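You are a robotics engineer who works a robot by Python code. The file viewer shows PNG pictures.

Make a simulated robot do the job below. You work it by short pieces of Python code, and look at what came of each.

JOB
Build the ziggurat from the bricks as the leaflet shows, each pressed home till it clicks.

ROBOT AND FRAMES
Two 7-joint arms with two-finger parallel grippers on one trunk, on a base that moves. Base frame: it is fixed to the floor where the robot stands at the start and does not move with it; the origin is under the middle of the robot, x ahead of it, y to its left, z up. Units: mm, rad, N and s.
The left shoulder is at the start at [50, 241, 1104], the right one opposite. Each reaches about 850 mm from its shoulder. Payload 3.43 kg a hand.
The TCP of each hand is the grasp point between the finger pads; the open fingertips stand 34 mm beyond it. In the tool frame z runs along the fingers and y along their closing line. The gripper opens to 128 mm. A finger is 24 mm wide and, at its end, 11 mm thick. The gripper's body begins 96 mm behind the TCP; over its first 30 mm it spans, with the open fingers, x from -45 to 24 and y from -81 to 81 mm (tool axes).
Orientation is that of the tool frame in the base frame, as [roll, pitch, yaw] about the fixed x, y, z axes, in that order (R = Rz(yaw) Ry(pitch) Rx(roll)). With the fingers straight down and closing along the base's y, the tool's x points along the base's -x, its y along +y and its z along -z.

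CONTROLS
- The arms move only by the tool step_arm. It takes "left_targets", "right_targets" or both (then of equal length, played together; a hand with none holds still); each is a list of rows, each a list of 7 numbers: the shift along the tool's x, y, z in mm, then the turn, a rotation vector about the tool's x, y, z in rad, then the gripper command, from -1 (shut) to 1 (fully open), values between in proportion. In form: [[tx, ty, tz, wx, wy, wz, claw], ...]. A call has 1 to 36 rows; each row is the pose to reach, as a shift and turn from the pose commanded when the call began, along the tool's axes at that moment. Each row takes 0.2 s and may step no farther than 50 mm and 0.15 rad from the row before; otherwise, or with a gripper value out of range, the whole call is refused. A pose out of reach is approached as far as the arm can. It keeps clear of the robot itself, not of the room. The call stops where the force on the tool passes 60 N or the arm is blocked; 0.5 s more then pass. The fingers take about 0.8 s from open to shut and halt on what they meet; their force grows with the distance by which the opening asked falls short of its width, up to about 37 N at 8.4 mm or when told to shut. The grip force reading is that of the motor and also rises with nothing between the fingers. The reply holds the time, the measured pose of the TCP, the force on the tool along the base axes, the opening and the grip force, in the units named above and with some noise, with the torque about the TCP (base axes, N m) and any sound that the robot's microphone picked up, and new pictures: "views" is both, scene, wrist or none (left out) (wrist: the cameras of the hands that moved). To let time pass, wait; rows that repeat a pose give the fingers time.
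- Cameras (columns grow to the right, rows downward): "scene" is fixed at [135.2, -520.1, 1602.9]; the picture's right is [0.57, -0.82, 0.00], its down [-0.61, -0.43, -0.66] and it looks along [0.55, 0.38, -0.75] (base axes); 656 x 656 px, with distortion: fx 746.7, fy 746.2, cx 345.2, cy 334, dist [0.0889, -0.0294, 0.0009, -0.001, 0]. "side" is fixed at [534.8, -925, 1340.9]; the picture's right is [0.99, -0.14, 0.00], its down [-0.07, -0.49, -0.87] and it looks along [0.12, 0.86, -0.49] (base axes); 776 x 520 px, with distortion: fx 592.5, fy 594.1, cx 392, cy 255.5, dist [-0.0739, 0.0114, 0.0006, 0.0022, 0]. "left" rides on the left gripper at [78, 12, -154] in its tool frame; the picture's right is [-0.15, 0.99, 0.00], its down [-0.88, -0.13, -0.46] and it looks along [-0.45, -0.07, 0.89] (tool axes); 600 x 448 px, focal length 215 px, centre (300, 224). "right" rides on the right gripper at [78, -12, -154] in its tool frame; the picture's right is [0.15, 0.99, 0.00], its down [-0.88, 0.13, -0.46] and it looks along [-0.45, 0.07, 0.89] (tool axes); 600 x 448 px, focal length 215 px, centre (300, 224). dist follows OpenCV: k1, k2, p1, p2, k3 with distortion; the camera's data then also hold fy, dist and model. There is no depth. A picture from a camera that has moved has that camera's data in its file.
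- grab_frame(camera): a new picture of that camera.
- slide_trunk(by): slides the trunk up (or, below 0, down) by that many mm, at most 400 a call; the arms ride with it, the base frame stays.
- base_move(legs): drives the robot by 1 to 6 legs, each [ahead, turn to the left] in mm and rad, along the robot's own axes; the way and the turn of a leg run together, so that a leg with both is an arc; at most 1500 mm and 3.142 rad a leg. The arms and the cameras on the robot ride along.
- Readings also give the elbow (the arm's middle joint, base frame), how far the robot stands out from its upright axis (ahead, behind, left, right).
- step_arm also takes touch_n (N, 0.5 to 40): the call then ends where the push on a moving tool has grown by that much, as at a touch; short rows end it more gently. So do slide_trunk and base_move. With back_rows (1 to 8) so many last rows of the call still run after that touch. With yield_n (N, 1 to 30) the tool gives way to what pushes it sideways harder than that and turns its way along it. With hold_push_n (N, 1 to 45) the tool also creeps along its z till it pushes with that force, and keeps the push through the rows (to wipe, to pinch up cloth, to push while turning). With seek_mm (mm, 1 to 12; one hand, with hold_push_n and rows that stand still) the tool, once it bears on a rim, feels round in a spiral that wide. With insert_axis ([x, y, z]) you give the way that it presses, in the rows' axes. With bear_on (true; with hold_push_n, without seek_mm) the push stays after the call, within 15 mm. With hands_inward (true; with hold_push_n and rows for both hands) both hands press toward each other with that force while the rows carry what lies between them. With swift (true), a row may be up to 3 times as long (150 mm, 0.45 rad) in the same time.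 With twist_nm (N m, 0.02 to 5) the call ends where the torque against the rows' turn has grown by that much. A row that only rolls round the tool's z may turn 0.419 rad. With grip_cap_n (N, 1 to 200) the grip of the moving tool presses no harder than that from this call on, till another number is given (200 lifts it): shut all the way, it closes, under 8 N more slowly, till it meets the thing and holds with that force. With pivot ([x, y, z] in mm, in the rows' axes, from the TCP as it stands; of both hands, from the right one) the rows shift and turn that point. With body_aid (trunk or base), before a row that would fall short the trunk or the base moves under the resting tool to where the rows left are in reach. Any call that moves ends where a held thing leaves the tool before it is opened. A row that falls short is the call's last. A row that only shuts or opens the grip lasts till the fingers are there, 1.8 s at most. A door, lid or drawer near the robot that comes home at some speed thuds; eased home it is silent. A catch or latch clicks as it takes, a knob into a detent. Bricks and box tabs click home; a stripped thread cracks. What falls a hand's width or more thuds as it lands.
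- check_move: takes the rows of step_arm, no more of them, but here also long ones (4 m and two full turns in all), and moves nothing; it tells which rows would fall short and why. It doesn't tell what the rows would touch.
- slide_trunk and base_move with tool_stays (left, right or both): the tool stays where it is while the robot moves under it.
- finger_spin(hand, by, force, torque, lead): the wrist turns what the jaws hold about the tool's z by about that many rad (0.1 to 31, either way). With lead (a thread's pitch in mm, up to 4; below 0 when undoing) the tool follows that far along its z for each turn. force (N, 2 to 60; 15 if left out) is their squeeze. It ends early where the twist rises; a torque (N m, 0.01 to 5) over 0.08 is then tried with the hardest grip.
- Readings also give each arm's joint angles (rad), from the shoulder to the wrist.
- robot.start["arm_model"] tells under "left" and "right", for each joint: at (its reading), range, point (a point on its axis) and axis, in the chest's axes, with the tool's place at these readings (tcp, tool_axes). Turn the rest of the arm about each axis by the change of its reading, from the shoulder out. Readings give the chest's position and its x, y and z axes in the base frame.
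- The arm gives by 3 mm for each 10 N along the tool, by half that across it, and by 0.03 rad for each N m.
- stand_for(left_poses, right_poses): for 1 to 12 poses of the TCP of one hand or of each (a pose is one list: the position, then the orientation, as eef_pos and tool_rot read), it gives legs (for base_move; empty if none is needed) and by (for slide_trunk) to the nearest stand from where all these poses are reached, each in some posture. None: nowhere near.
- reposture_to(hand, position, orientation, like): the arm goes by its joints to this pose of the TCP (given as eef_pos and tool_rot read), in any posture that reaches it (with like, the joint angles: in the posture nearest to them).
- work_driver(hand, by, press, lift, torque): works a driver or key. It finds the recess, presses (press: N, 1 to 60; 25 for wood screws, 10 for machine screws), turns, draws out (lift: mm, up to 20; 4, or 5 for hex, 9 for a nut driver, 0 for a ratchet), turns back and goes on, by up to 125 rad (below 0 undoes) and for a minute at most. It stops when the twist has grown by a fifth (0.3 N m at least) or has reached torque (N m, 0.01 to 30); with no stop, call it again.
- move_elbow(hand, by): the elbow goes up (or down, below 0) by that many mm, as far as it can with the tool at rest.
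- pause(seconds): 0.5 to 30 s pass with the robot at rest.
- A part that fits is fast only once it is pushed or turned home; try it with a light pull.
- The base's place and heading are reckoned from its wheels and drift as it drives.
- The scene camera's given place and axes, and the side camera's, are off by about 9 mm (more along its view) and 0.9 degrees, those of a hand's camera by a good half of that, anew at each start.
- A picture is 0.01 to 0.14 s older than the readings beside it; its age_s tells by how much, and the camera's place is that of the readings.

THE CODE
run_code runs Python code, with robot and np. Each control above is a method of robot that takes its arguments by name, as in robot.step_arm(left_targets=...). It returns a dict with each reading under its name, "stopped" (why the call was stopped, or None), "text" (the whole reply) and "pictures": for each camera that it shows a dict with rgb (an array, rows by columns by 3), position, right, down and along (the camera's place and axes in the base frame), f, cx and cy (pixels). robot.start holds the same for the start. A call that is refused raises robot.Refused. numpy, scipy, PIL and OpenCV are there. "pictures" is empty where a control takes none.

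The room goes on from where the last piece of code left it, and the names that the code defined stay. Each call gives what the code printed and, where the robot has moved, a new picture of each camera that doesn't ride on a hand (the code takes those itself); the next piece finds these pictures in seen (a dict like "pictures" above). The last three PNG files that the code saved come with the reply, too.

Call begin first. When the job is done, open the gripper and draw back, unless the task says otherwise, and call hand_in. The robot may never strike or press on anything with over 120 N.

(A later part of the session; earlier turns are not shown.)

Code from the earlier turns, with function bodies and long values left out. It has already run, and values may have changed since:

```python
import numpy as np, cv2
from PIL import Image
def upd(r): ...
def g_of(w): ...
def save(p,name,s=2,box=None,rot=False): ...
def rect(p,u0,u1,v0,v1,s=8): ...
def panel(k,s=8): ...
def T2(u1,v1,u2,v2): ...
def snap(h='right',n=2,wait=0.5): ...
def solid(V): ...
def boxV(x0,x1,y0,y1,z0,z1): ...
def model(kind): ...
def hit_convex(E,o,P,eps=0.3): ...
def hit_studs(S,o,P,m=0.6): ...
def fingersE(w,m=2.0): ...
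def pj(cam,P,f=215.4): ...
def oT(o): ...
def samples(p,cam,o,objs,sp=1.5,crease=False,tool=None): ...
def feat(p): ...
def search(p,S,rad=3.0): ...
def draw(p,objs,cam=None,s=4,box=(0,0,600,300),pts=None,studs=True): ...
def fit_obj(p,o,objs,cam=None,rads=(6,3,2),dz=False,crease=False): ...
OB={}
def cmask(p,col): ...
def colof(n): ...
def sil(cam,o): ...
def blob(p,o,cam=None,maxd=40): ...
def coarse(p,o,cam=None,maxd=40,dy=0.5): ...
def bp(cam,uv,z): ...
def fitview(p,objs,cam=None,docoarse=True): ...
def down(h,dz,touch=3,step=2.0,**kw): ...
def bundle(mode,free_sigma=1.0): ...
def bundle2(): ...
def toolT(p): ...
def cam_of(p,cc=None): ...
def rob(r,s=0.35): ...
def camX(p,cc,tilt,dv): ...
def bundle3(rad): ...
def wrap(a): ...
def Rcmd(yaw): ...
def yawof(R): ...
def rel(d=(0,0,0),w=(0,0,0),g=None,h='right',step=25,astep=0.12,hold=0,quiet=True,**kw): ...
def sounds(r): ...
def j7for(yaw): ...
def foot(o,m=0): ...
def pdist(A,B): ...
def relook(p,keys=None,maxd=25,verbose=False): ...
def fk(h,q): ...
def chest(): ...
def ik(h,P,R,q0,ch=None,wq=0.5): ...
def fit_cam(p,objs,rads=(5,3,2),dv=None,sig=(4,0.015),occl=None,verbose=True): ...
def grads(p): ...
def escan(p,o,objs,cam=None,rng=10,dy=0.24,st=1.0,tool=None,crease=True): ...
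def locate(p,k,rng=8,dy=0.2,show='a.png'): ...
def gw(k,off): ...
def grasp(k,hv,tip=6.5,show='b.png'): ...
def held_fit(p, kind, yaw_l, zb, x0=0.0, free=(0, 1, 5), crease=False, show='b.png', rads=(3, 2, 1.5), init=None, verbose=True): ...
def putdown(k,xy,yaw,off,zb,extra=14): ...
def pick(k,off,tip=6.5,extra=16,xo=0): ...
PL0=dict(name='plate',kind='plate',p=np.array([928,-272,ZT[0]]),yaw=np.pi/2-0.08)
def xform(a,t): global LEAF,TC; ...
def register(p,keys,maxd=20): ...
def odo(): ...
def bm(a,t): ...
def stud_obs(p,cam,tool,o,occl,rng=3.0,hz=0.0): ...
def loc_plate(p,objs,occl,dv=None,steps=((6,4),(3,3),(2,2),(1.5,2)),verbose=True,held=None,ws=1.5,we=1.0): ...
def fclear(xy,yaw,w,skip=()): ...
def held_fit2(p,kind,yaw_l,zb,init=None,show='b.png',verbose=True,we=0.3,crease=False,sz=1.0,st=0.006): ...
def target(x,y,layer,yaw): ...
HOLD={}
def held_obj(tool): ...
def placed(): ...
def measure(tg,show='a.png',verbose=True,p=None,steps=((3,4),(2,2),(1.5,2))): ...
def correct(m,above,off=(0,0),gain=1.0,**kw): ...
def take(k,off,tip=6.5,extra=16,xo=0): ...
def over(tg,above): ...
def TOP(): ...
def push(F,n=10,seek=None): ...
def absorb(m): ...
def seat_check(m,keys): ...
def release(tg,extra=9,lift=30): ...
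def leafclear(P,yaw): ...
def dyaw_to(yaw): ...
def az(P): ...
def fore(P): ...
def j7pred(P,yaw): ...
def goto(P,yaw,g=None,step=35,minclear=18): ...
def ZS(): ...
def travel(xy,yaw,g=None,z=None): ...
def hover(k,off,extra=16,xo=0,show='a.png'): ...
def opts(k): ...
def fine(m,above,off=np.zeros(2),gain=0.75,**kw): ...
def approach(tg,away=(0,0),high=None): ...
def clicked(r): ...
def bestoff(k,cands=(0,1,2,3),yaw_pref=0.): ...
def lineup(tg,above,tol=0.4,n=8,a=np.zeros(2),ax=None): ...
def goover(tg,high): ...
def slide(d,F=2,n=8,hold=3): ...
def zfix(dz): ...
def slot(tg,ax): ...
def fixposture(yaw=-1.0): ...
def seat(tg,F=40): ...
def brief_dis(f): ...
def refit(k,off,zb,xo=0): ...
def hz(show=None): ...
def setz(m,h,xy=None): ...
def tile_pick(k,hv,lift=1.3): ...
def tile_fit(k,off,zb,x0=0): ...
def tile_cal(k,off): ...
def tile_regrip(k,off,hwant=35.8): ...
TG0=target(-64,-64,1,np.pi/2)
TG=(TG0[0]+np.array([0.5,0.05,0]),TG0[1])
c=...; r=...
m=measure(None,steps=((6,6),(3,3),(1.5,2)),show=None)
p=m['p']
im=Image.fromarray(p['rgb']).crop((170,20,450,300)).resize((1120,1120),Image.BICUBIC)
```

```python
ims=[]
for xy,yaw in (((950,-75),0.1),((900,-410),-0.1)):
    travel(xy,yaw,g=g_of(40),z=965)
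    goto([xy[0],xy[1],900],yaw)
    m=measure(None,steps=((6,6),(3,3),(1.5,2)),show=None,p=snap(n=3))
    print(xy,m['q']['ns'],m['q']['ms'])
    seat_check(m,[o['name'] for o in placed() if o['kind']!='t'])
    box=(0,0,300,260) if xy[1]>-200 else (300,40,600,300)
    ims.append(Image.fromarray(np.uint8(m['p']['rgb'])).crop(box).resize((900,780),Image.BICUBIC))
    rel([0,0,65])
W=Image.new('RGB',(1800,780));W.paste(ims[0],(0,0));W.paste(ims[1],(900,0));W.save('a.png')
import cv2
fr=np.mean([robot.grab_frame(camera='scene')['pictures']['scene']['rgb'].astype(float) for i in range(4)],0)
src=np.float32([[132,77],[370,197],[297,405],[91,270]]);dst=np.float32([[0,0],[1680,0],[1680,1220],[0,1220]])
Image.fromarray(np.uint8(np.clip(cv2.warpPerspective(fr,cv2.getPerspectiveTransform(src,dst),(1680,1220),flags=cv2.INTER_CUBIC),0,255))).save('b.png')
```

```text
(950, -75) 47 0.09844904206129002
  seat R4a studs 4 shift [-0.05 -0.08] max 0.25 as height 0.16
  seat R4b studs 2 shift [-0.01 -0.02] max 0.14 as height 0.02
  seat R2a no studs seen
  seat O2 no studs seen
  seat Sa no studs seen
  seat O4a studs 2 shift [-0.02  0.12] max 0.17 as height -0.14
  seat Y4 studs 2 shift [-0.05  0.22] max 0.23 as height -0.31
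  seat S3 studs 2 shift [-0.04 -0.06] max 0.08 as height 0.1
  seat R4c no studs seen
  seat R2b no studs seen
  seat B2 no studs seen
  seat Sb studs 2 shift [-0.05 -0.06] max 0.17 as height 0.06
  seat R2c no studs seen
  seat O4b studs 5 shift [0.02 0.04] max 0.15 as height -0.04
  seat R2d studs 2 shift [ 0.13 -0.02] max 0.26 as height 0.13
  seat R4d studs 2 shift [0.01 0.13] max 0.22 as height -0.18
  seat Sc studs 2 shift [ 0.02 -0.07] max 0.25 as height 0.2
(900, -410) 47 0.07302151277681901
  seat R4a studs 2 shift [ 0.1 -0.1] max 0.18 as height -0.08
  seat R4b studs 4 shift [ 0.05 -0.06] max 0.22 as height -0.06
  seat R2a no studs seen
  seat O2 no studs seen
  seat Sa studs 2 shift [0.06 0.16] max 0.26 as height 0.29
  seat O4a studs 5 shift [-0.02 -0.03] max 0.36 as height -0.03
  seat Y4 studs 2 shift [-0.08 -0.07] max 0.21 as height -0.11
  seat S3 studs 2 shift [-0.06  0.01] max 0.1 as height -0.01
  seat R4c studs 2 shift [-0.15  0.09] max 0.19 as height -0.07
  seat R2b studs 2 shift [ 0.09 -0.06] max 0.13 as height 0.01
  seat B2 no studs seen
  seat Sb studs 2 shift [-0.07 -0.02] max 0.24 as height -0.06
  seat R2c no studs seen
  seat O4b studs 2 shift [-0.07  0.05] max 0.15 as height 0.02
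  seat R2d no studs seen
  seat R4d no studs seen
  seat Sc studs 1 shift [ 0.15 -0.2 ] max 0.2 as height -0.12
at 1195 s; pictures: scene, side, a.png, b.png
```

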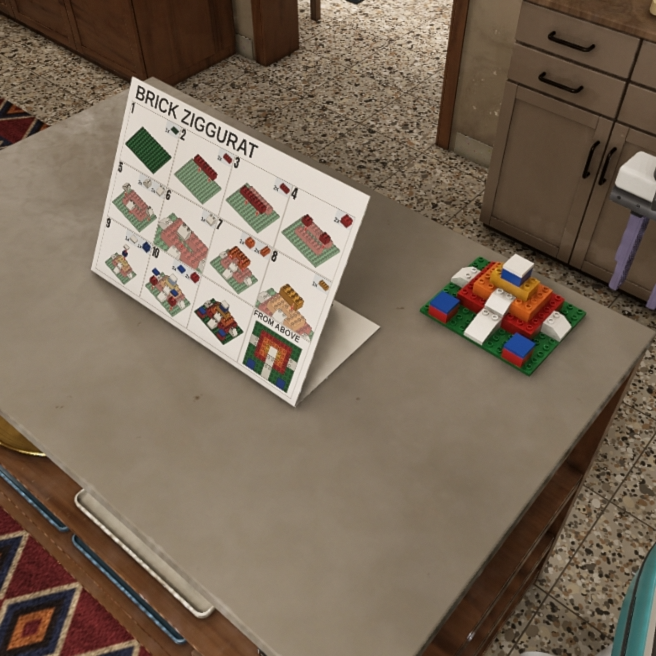

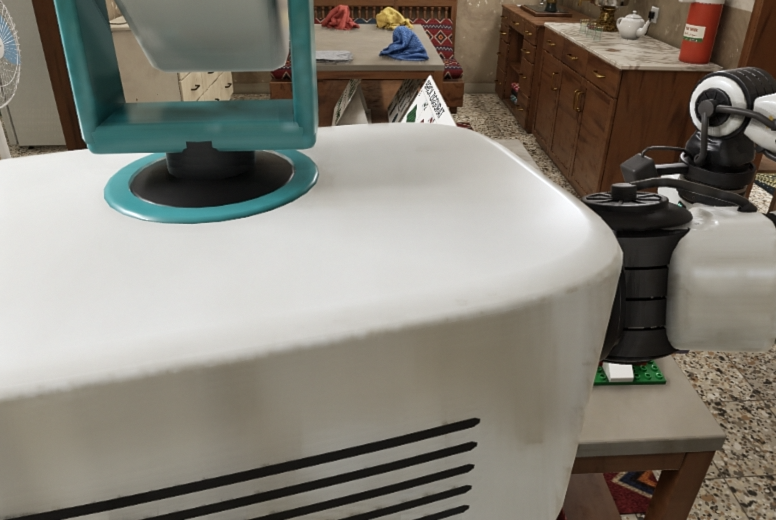

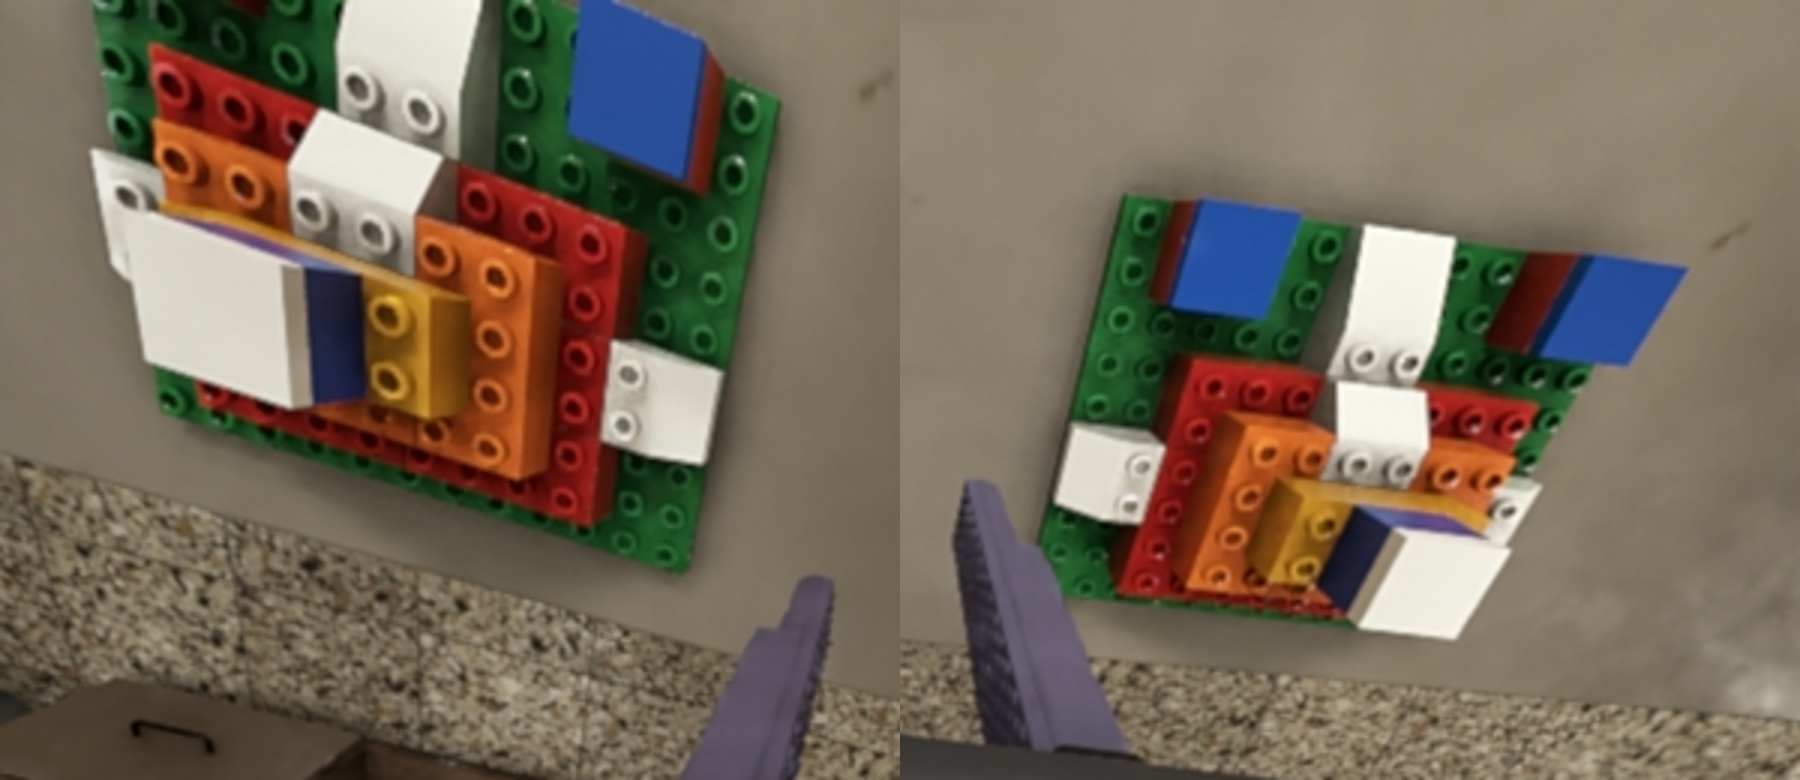

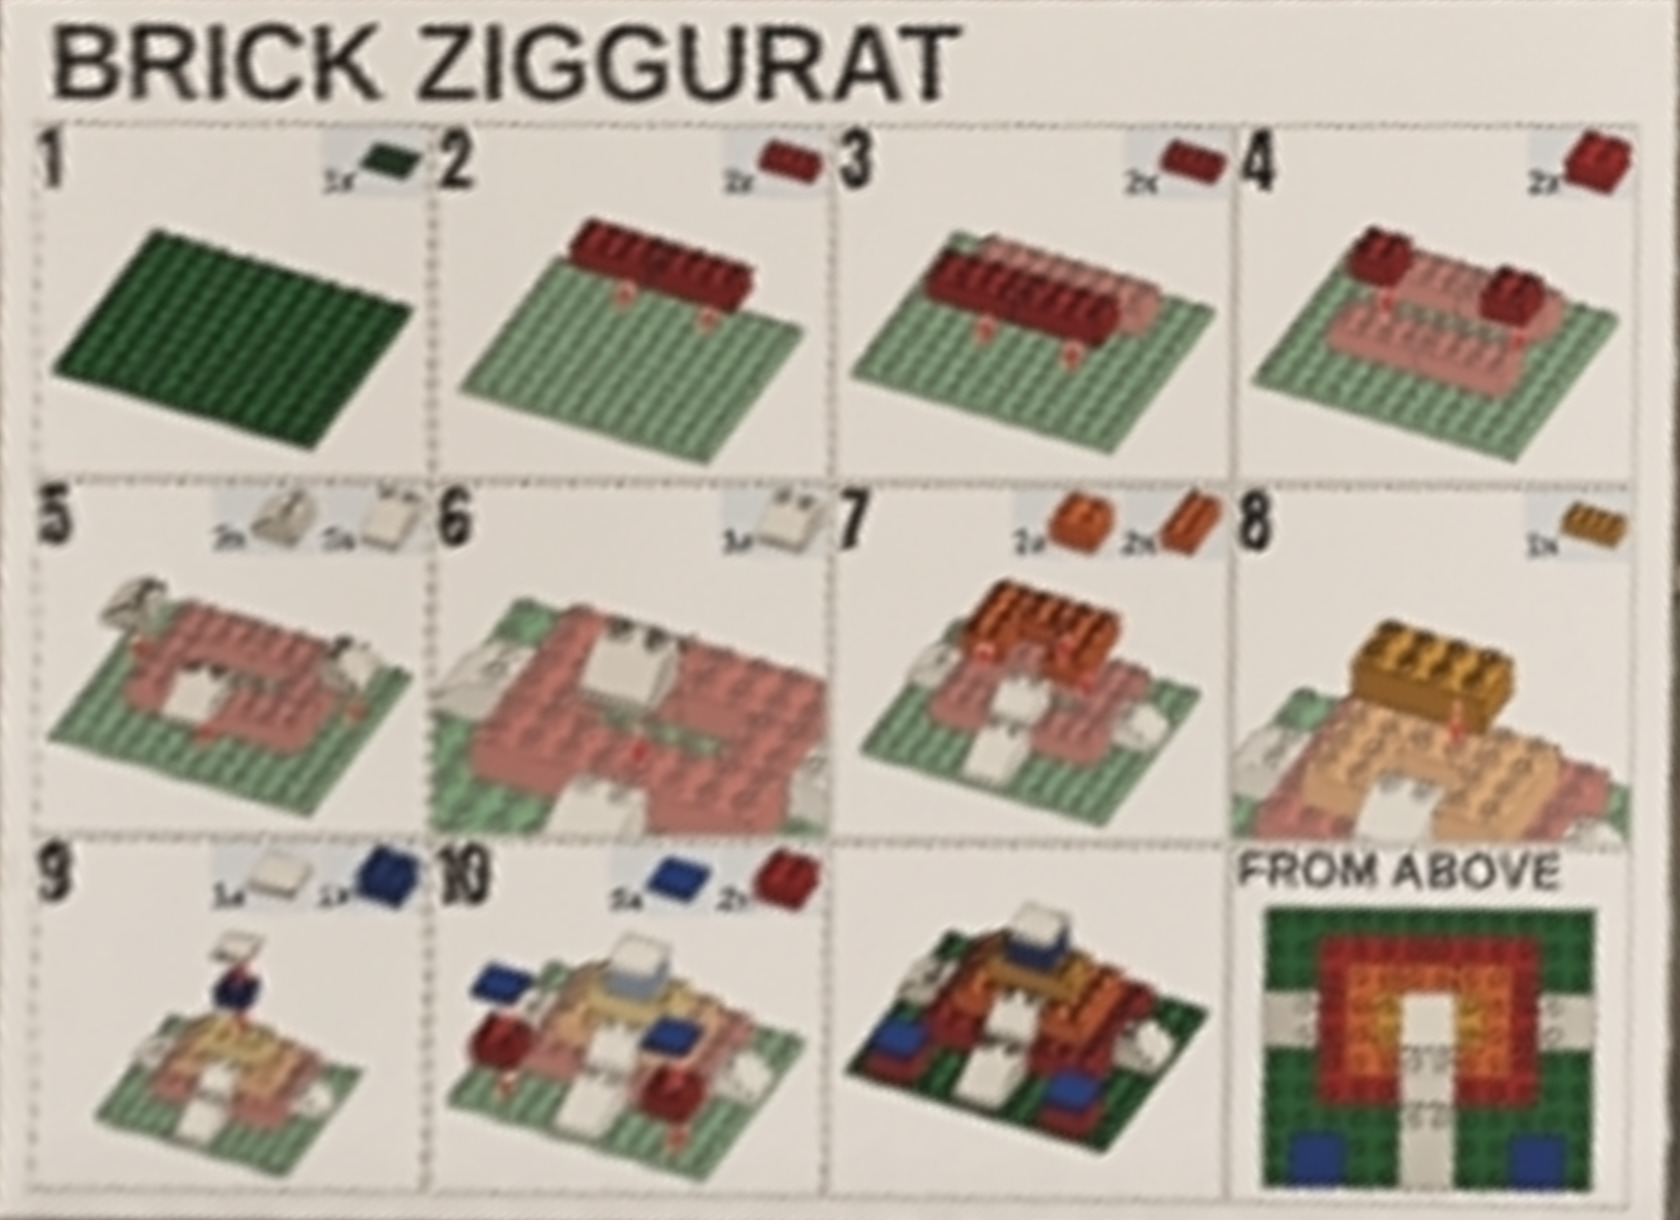

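```python
goto([900,-450,1030],-0.1,g=1)
rel(g=1,hold=4)
r=upd(robot.pause(seconds=2));print(r['text'])
```

```text
t: 1199.3
left_eef_pos: [65.8, -501.2, 1087.7]
left_tool_rot: [-3.139, 0.006, -1.361]
left_force: [0.3, 0.6, -0.1]
left_mean force: [-0.04, -0.09, 0.01]
left_torque: [-0.02, 0.02, 0.01]
left_gripper_width: 128.1
left_gripper_force: 0.1
left_joint angles: [2.902, 1.428, -2.293, 2.178, -1.084, 1.963, -2.356]
left_elbow: [-68.1, -741.5, 1201.0]
right_eef_pos: [902.9, -449.1, 1030.2]
right_tool_rot: [-3.137, 0.001, 3.048]
right_force: [-0.3, 0.1, -0.2]
right_mean force: [0.04, 0.06, 0.01]
right_torque: [0.02, 0.02, 0.03]
right_gripper_width: 127.8
right_gripper_force: 0.1
right_joint angles: [1.319, 2.278, -0.955, 2.334, -1.155, 1.759, -1.124]
right_elbow: [986.1, -728.1, 1203.6]
trunk travel left (down, up): [-315.0, 86.0]
robot x, y, heading: [482.8, -701.6, 1.773]
stands out: [331.0, 280.0, 612.0, 555.0]
chest position: [482.0, -703.1, 1145.6]
chest axes: [[-0.2062, 0.9785, 0.0], [-0.9785, -0.2062, 0.0], [0.0, 0.0, 1.0]]
at 1199 s; pictures: scene, side
```

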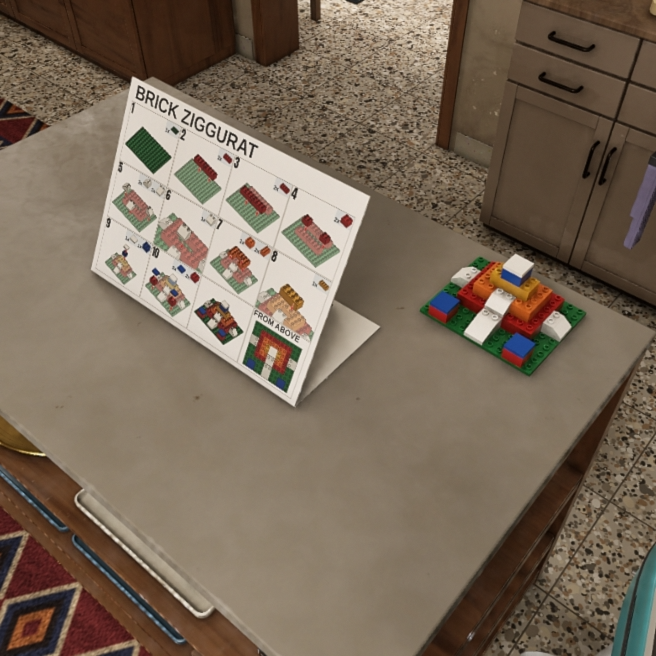

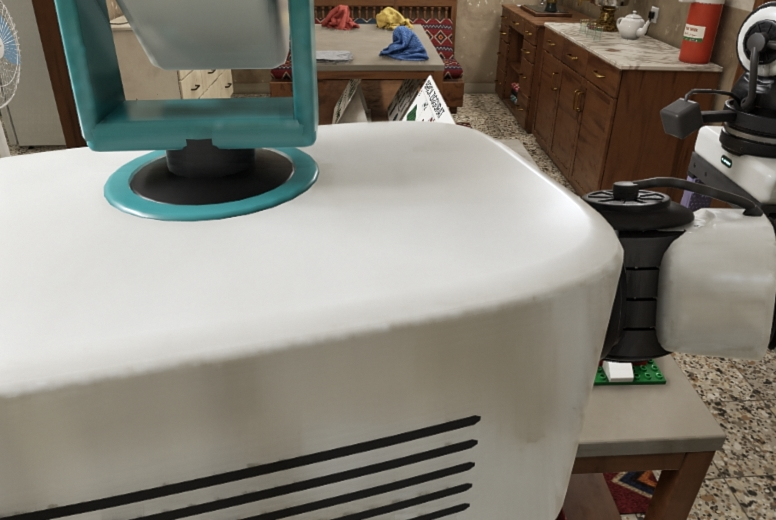

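Request:
hand_in()

```text
Handed in.
```

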